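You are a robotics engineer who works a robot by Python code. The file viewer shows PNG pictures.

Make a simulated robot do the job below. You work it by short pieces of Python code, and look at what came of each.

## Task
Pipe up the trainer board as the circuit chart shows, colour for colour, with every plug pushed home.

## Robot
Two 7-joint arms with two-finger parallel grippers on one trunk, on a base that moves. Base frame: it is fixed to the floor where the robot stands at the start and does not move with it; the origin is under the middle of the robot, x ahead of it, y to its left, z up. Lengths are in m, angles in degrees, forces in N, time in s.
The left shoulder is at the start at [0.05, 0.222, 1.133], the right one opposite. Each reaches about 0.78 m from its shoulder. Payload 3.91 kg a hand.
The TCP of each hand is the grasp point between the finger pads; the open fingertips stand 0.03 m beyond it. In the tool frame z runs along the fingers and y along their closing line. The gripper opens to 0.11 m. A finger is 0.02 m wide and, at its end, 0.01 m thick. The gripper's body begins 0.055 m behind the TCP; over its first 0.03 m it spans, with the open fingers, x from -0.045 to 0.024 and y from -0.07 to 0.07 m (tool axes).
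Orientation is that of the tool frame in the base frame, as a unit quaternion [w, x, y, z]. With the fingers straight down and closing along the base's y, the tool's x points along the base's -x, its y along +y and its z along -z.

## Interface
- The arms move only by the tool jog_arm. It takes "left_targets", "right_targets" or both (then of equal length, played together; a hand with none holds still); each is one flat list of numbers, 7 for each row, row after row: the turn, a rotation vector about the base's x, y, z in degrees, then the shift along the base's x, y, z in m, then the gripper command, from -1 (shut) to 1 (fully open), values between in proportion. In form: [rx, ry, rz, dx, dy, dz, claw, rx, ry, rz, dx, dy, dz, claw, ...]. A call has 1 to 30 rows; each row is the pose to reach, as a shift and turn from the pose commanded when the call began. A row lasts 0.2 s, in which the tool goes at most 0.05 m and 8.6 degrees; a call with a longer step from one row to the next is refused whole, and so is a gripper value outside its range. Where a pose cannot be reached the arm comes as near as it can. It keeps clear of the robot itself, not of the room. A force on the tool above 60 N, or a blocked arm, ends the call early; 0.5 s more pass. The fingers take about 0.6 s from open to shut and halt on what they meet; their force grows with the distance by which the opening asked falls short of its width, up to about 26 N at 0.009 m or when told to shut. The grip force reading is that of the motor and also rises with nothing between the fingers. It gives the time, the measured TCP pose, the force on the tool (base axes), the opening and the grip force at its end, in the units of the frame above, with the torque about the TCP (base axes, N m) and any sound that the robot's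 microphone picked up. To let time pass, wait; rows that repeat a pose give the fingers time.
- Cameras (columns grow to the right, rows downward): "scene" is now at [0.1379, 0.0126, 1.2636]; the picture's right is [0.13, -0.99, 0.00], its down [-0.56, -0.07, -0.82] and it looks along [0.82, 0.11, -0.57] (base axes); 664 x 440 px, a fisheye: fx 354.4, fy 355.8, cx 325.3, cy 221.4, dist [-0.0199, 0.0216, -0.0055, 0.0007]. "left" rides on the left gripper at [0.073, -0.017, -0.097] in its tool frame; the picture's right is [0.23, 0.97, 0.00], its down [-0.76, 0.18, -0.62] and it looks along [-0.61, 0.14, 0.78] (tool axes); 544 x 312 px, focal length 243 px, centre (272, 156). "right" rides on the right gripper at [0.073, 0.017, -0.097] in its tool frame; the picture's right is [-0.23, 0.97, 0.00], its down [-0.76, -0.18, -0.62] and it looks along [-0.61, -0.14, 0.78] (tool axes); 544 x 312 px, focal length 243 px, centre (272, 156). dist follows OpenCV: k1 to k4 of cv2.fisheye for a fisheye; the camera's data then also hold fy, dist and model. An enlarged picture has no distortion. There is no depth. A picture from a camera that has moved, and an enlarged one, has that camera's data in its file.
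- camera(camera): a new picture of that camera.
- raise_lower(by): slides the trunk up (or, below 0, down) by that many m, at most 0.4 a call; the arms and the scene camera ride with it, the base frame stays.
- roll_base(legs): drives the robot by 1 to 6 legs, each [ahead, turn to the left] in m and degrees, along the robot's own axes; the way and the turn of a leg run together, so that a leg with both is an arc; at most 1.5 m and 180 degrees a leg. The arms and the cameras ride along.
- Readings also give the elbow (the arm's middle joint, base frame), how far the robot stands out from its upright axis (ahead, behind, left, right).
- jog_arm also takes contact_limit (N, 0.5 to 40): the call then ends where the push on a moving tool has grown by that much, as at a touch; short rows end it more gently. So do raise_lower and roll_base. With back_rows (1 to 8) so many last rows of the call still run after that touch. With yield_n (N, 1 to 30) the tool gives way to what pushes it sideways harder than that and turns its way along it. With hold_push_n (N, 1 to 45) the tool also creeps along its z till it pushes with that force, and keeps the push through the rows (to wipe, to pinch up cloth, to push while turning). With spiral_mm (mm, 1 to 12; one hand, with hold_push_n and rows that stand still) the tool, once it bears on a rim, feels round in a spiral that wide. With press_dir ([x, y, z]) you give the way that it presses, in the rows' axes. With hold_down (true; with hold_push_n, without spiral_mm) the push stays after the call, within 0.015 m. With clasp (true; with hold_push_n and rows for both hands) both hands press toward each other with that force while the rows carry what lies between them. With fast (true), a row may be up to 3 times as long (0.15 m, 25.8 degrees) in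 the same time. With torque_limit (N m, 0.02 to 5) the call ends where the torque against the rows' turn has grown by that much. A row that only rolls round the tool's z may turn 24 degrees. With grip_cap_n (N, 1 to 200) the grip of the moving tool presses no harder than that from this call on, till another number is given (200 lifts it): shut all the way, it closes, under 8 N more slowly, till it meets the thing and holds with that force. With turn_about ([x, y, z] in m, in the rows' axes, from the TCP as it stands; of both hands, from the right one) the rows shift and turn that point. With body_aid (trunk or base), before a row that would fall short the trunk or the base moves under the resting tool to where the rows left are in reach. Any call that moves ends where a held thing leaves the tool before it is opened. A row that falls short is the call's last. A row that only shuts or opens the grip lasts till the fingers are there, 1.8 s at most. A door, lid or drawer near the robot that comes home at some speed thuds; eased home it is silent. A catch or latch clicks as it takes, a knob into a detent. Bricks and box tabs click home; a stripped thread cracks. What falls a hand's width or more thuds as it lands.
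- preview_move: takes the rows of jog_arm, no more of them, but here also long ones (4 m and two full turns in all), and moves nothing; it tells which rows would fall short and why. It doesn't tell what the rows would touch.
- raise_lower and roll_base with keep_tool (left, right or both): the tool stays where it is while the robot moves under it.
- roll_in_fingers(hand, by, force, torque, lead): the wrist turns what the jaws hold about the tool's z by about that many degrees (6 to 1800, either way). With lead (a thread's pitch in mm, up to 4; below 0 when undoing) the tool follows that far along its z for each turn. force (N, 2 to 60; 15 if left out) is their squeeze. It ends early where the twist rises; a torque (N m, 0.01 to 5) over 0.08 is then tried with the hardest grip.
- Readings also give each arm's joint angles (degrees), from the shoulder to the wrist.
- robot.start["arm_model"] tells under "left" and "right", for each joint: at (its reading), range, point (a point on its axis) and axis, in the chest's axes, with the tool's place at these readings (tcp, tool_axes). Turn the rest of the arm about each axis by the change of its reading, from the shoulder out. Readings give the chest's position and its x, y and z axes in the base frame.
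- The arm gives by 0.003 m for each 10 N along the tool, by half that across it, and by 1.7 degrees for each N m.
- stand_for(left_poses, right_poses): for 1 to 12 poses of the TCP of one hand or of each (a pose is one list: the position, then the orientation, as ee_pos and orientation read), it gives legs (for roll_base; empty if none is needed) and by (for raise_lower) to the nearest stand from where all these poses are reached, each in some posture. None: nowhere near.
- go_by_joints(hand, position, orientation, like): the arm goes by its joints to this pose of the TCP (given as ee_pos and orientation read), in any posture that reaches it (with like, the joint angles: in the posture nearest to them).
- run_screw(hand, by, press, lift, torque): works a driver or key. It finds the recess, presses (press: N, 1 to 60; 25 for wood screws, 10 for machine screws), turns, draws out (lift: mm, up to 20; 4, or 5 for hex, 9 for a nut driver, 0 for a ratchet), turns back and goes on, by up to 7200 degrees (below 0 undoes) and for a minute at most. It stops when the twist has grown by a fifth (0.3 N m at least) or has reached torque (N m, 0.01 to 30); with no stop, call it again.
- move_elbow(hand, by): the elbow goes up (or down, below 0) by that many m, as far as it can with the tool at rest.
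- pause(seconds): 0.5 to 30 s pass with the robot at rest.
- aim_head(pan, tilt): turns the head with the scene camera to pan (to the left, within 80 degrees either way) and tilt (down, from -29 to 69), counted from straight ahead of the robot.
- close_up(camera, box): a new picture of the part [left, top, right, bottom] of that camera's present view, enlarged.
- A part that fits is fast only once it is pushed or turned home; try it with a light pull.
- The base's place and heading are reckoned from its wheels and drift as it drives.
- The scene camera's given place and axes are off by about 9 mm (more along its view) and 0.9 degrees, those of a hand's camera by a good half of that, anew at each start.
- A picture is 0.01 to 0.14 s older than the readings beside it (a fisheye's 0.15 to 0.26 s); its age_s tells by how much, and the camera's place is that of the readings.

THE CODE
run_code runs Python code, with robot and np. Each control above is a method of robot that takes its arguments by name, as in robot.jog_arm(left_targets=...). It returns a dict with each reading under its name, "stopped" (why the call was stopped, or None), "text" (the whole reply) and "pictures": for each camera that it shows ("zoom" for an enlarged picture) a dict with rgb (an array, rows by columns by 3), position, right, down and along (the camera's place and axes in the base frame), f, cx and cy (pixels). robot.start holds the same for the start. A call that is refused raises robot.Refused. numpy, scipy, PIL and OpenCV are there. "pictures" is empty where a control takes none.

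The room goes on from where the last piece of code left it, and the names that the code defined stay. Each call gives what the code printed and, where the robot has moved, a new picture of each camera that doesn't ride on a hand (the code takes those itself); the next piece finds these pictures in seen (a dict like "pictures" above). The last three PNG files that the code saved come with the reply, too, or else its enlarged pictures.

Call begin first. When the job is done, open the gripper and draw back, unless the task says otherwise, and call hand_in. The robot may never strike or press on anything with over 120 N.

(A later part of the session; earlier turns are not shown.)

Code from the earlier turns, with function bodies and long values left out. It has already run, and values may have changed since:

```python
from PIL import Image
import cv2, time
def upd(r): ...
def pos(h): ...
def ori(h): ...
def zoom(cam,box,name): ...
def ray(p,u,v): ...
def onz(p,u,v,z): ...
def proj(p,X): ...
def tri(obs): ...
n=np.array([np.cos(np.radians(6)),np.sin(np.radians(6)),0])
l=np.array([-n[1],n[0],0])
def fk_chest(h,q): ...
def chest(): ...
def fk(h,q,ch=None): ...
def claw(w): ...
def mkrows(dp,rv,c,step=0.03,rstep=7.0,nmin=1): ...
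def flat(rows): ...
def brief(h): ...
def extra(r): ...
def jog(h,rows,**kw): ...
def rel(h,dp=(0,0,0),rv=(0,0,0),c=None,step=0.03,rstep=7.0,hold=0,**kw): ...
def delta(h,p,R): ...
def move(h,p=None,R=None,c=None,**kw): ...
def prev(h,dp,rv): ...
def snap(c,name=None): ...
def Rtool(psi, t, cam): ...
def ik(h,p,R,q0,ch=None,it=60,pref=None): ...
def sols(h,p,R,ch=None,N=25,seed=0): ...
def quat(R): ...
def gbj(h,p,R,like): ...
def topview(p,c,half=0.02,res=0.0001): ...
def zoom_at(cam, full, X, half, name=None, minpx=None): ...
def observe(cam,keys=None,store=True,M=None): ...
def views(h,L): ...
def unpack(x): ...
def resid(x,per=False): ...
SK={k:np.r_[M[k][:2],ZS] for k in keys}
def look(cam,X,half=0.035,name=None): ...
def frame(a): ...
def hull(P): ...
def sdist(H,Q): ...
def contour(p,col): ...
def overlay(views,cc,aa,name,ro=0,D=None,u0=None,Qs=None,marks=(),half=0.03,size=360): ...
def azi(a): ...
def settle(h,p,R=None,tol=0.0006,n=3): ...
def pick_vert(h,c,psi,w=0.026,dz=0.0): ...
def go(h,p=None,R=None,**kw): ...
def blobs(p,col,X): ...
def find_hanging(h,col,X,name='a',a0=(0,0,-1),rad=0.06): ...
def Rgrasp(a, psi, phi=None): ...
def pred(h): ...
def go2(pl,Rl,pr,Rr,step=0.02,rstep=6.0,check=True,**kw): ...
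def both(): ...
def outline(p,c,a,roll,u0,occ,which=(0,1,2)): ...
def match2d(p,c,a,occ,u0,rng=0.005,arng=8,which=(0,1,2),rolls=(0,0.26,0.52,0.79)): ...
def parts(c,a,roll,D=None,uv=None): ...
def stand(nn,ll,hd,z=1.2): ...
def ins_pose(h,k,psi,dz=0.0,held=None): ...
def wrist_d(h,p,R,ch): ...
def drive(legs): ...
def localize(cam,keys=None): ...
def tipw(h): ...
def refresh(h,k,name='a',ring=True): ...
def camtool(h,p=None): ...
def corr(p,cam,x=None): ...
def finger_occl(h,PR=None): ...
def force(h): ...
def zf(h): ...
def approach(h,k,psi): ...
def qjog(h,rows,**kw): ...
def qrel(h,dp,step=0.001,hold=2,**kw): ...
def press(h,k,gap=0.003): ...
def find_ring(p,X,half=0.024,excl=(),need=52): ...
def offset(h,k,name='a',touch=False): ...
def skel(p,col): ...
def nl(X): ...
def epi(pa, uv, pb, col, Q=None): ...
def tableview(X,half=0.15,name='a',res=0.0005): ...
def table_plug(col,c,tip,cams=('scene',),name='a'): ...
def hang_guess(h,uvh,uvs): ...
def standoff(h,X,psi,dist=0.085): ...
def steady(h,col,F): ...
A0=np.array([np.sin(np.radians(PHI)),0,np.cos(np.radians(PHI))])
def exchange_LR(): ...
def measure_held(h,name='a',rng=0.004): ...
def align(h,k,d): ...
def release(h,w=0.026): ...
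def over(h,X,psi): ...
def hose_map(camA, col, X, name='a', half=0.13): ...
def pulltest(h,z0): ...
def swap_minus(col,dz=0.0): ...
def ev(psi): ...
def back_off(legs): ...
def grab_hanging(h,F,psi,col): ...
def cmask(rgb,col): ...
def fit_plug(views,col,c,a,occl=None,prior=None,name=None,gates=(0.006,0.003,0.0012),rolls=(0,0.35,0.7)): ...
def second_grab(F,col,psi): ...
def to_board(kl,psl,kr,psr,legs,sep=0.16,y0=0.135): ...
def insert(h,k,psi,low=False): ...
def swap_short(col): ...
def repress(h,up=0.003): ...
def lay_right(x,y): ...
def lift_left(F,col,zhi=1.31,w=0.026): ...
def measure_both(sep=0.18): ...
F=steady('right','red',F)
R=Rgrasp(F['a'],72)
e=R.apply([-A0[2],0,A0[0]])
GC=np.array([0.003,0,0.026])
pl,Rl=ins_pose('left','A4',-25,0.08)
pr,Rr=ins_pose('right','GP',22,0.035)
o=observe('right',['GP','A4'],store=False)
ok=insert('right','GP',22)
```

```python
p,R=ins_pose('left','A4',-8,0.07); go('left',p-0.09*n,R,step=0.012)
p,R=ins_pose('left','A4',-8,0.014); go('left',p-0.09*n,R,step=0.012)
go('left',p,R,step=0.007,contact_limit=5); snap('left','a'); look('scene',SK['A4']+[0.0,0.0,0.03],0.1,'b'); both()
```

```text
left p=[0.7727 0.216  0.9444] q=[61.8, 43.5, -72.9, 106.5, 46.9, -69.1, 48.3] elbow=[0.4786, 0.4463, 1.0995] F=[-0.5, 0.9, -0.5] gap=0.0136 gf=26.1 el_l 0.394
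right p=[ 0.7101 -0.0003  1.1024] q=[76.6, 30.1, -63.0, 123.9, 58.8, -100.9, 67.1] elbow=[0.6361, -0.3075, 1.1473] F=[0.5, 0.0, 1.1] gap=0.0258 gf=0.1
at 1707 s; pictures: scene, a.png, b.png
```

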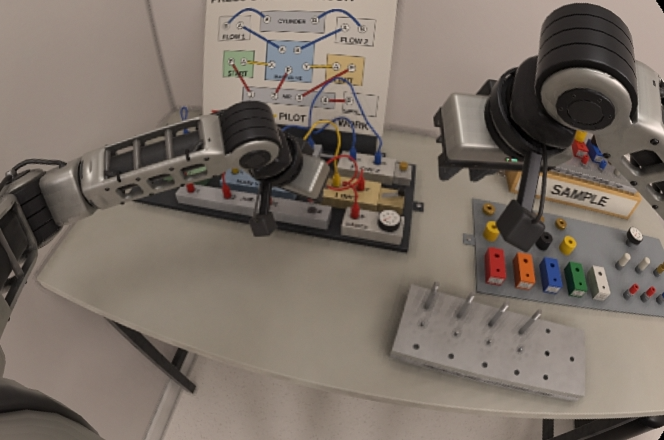

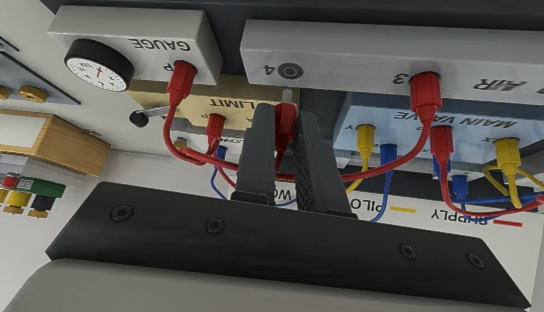

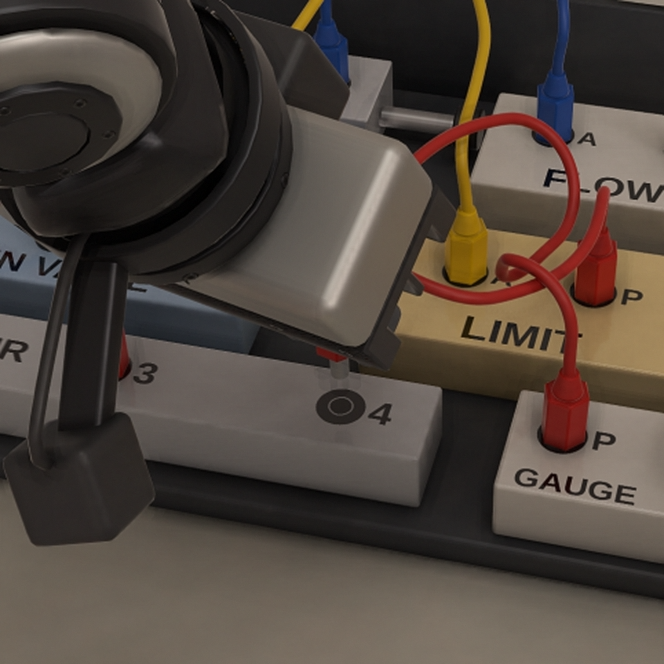

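```python
ok=insert('left','A4',-8,low=True)
if ok:
    release('left'); go('left',pos('left')+[-0.02,0.12,0.12]); both()
    look('scene',SK['MP']+[0.0,0.0,0.03],0.26,'c')
```

```text
pin shift [ 0.  -0.1  0. ] ang -0.0 score 0.52 ring [-0.7  0.   0. ] r 0.00801 n 72 -> off [ -0.2   2.  -14.7] axis [-0.004 -0.01  -1.   ]
pin shift [-0.1  0.1 -0.1] ang -0.0 score 0.43 ring [-0.1  0.3  0. ] r 0.00809 n 72 -> off [-0.2  0.3 -8.7] axis [-0.002 -0.011 -1.   ]
1.3:[-3, -1, 0] 1.5:[0, 0, 3] 3.8:[-2, 0, 4] 4.6:[-2, 0, 7] 5.7:[-1, 1, 9] 6.7:[-4, 2, 12] 10.5:[-1, 1, 9] SNAP 11.0:[-1, 1, 14] 10.9:[-5, 0, 17]
pull 10.8:[3, 1, 2] 10.8:[3, 0, -5]
A4 held True
left p=[0.6699 0.3479 1.1289] q=[74.5, 76.3, -54.1, 123.7, 82.8, -80.8, 31.4] elbow=[0.3504, 0.5255, 1.1931] F=[-0.1, -0.2, -0.5] gap=0.0256 gf=0.1 el_l 0.486
right p=[ 0.7092 -0.0004  1.1024] q=[76.3, 30.2, -63.3, 124.0, 58.4, -100.6, 67.2] elbow=[0.6345, -0.3081, 1.151] F=[-0.1, 0.9, 0.0] gap=0.0258 gf=0.0
at 1734 s; pictures: scene, a.png, b.png, c.png
```

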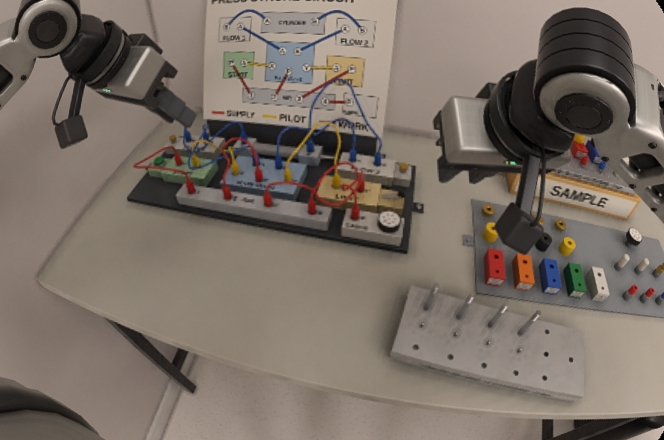

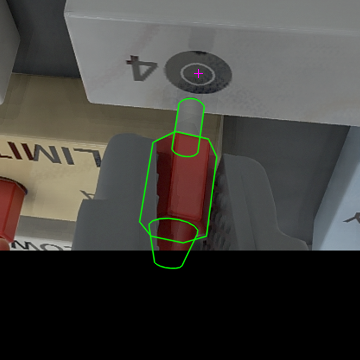

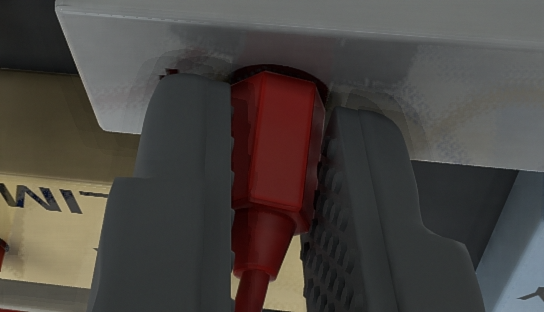

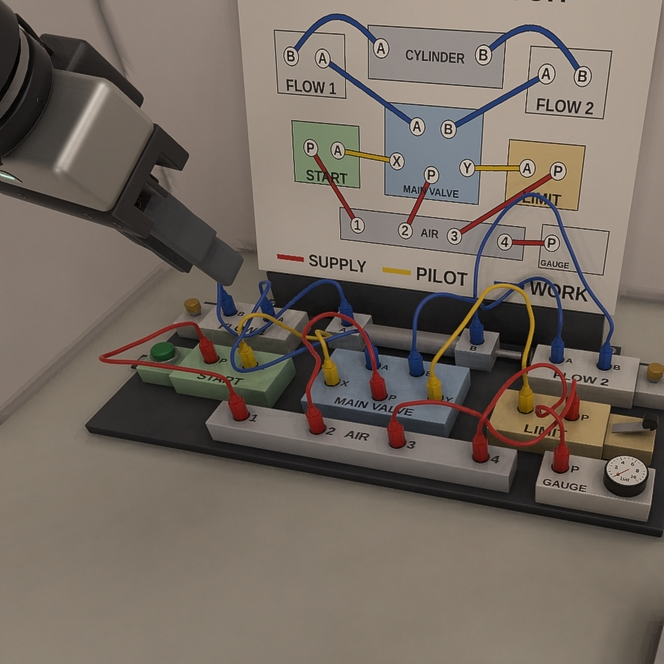

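```python
go2([0.55,0.36,1.17],Rtool(-5,15,'lo'),[0.58,-0.30,1.25],Rtool(10,25,'lo'))
rel('left',c=1,hold=2); rel('right',c=1,hold=2)
upd(robot.raise_lower(by=-0.06)); upd(robot.aim_head(pan=18,tilt=35)); robot.pause(seconds=2); both()
full=snap('scene'); tiles=[]
order=['F1B','F1A','CA','CB','F2A','F2B','SP','SA','MX','MA','MP','MB','MY','LA','LP','A1','A2','A3','A4','GP']
for k in order:
    X=SK[k]+[0,0,0.01]; v=corr(zoom_at('scene',full,X,0.03),'scene'); u,w=proj(v,X)[0]; sc=((X-v['position'])@v['along'])/v['f']; kk=220/(0.055/sc)
    im=cv2.warpAffine(v['rgb'],np.array([[kk,0,110-kk*u],[0,kk,110-kk*w]]),(220,220),flags=cv2.INTER_CUBIC); im=(255*(im/255.)**0.7).astype(np.uint8)
    cv2.putText(im,k,(4,18),0,0.6,(255,255,255),2); tiles.append(im)
Image.fromarray(np.vstack([np.hstack(tiles[i:i+5]) for i in range(0,20,5)])).save('a.png')
look('scene',SK['MP']+[0.02,0.0,0.05],0.27,'b')
upd(robot.aim_head(pan=-12,tilt=33)); robot.pause(seconds=0.5); look('scene',[0.88,-0.27,0.88],0.28,'c');
```

```text
left p=[0.5505 0.3623 1.1115] q=[83.9, 84.9, -47.7, 130.2, 105.5, -104.8, 35.2] elbow=[0.3064, 0.5295, 1.1549] F=[0.4, -0.7, -0.1] gap=0.1101 gf=0.1 el_l 0.495
right p=[ 0.5786 -0.2991  1.1902] q=[98.2, 89.4, -38.2, 131.0, 115.5, -114.9, 45.5] elbow=[0.4088, -0.5038, 1.1657] F=[-0.1, 0.2, -0.1] gap=0.1098 gf=0.0
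at 1748 s; pictures: scene, a.png, b.png, c.png
```

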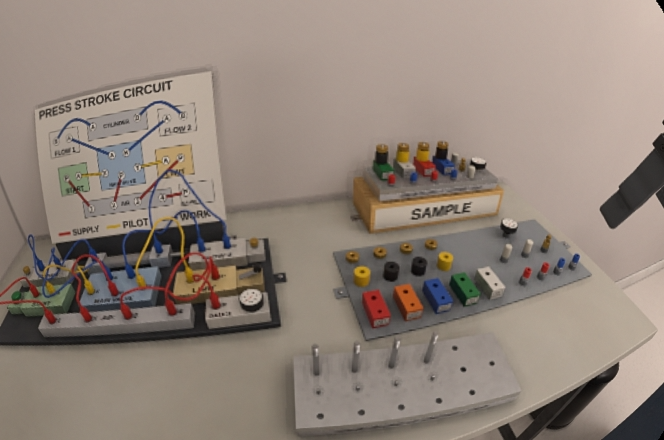

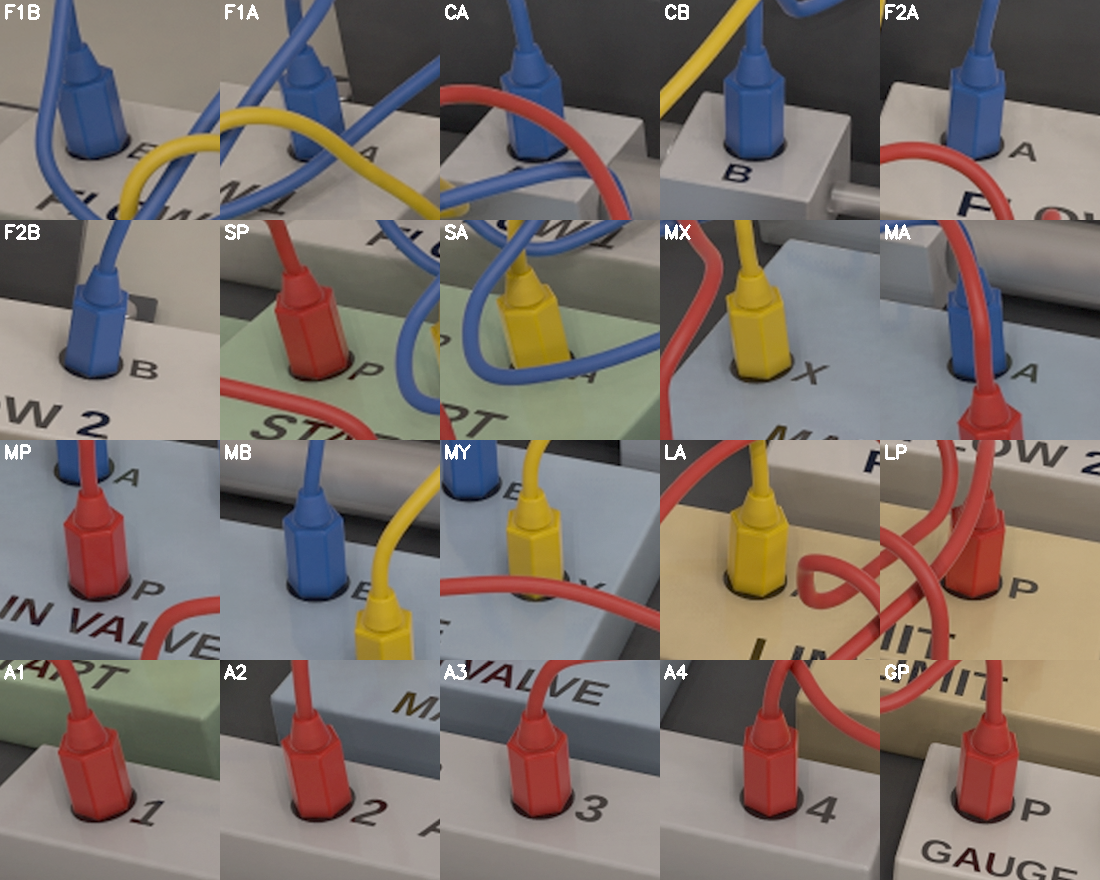

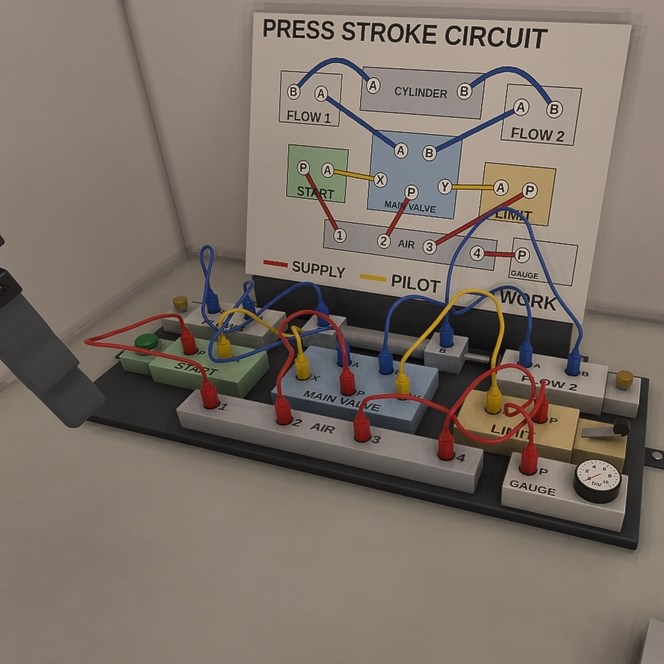

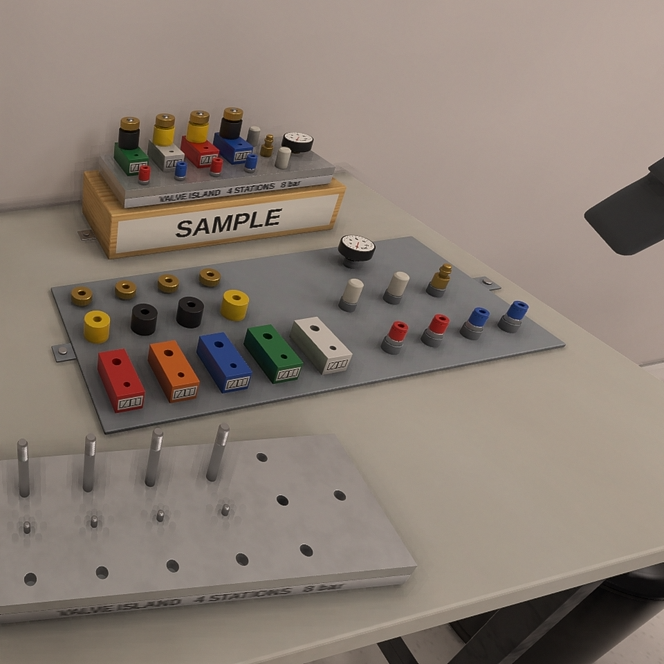

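Request:
hand_in()

```text
Handed in.
```

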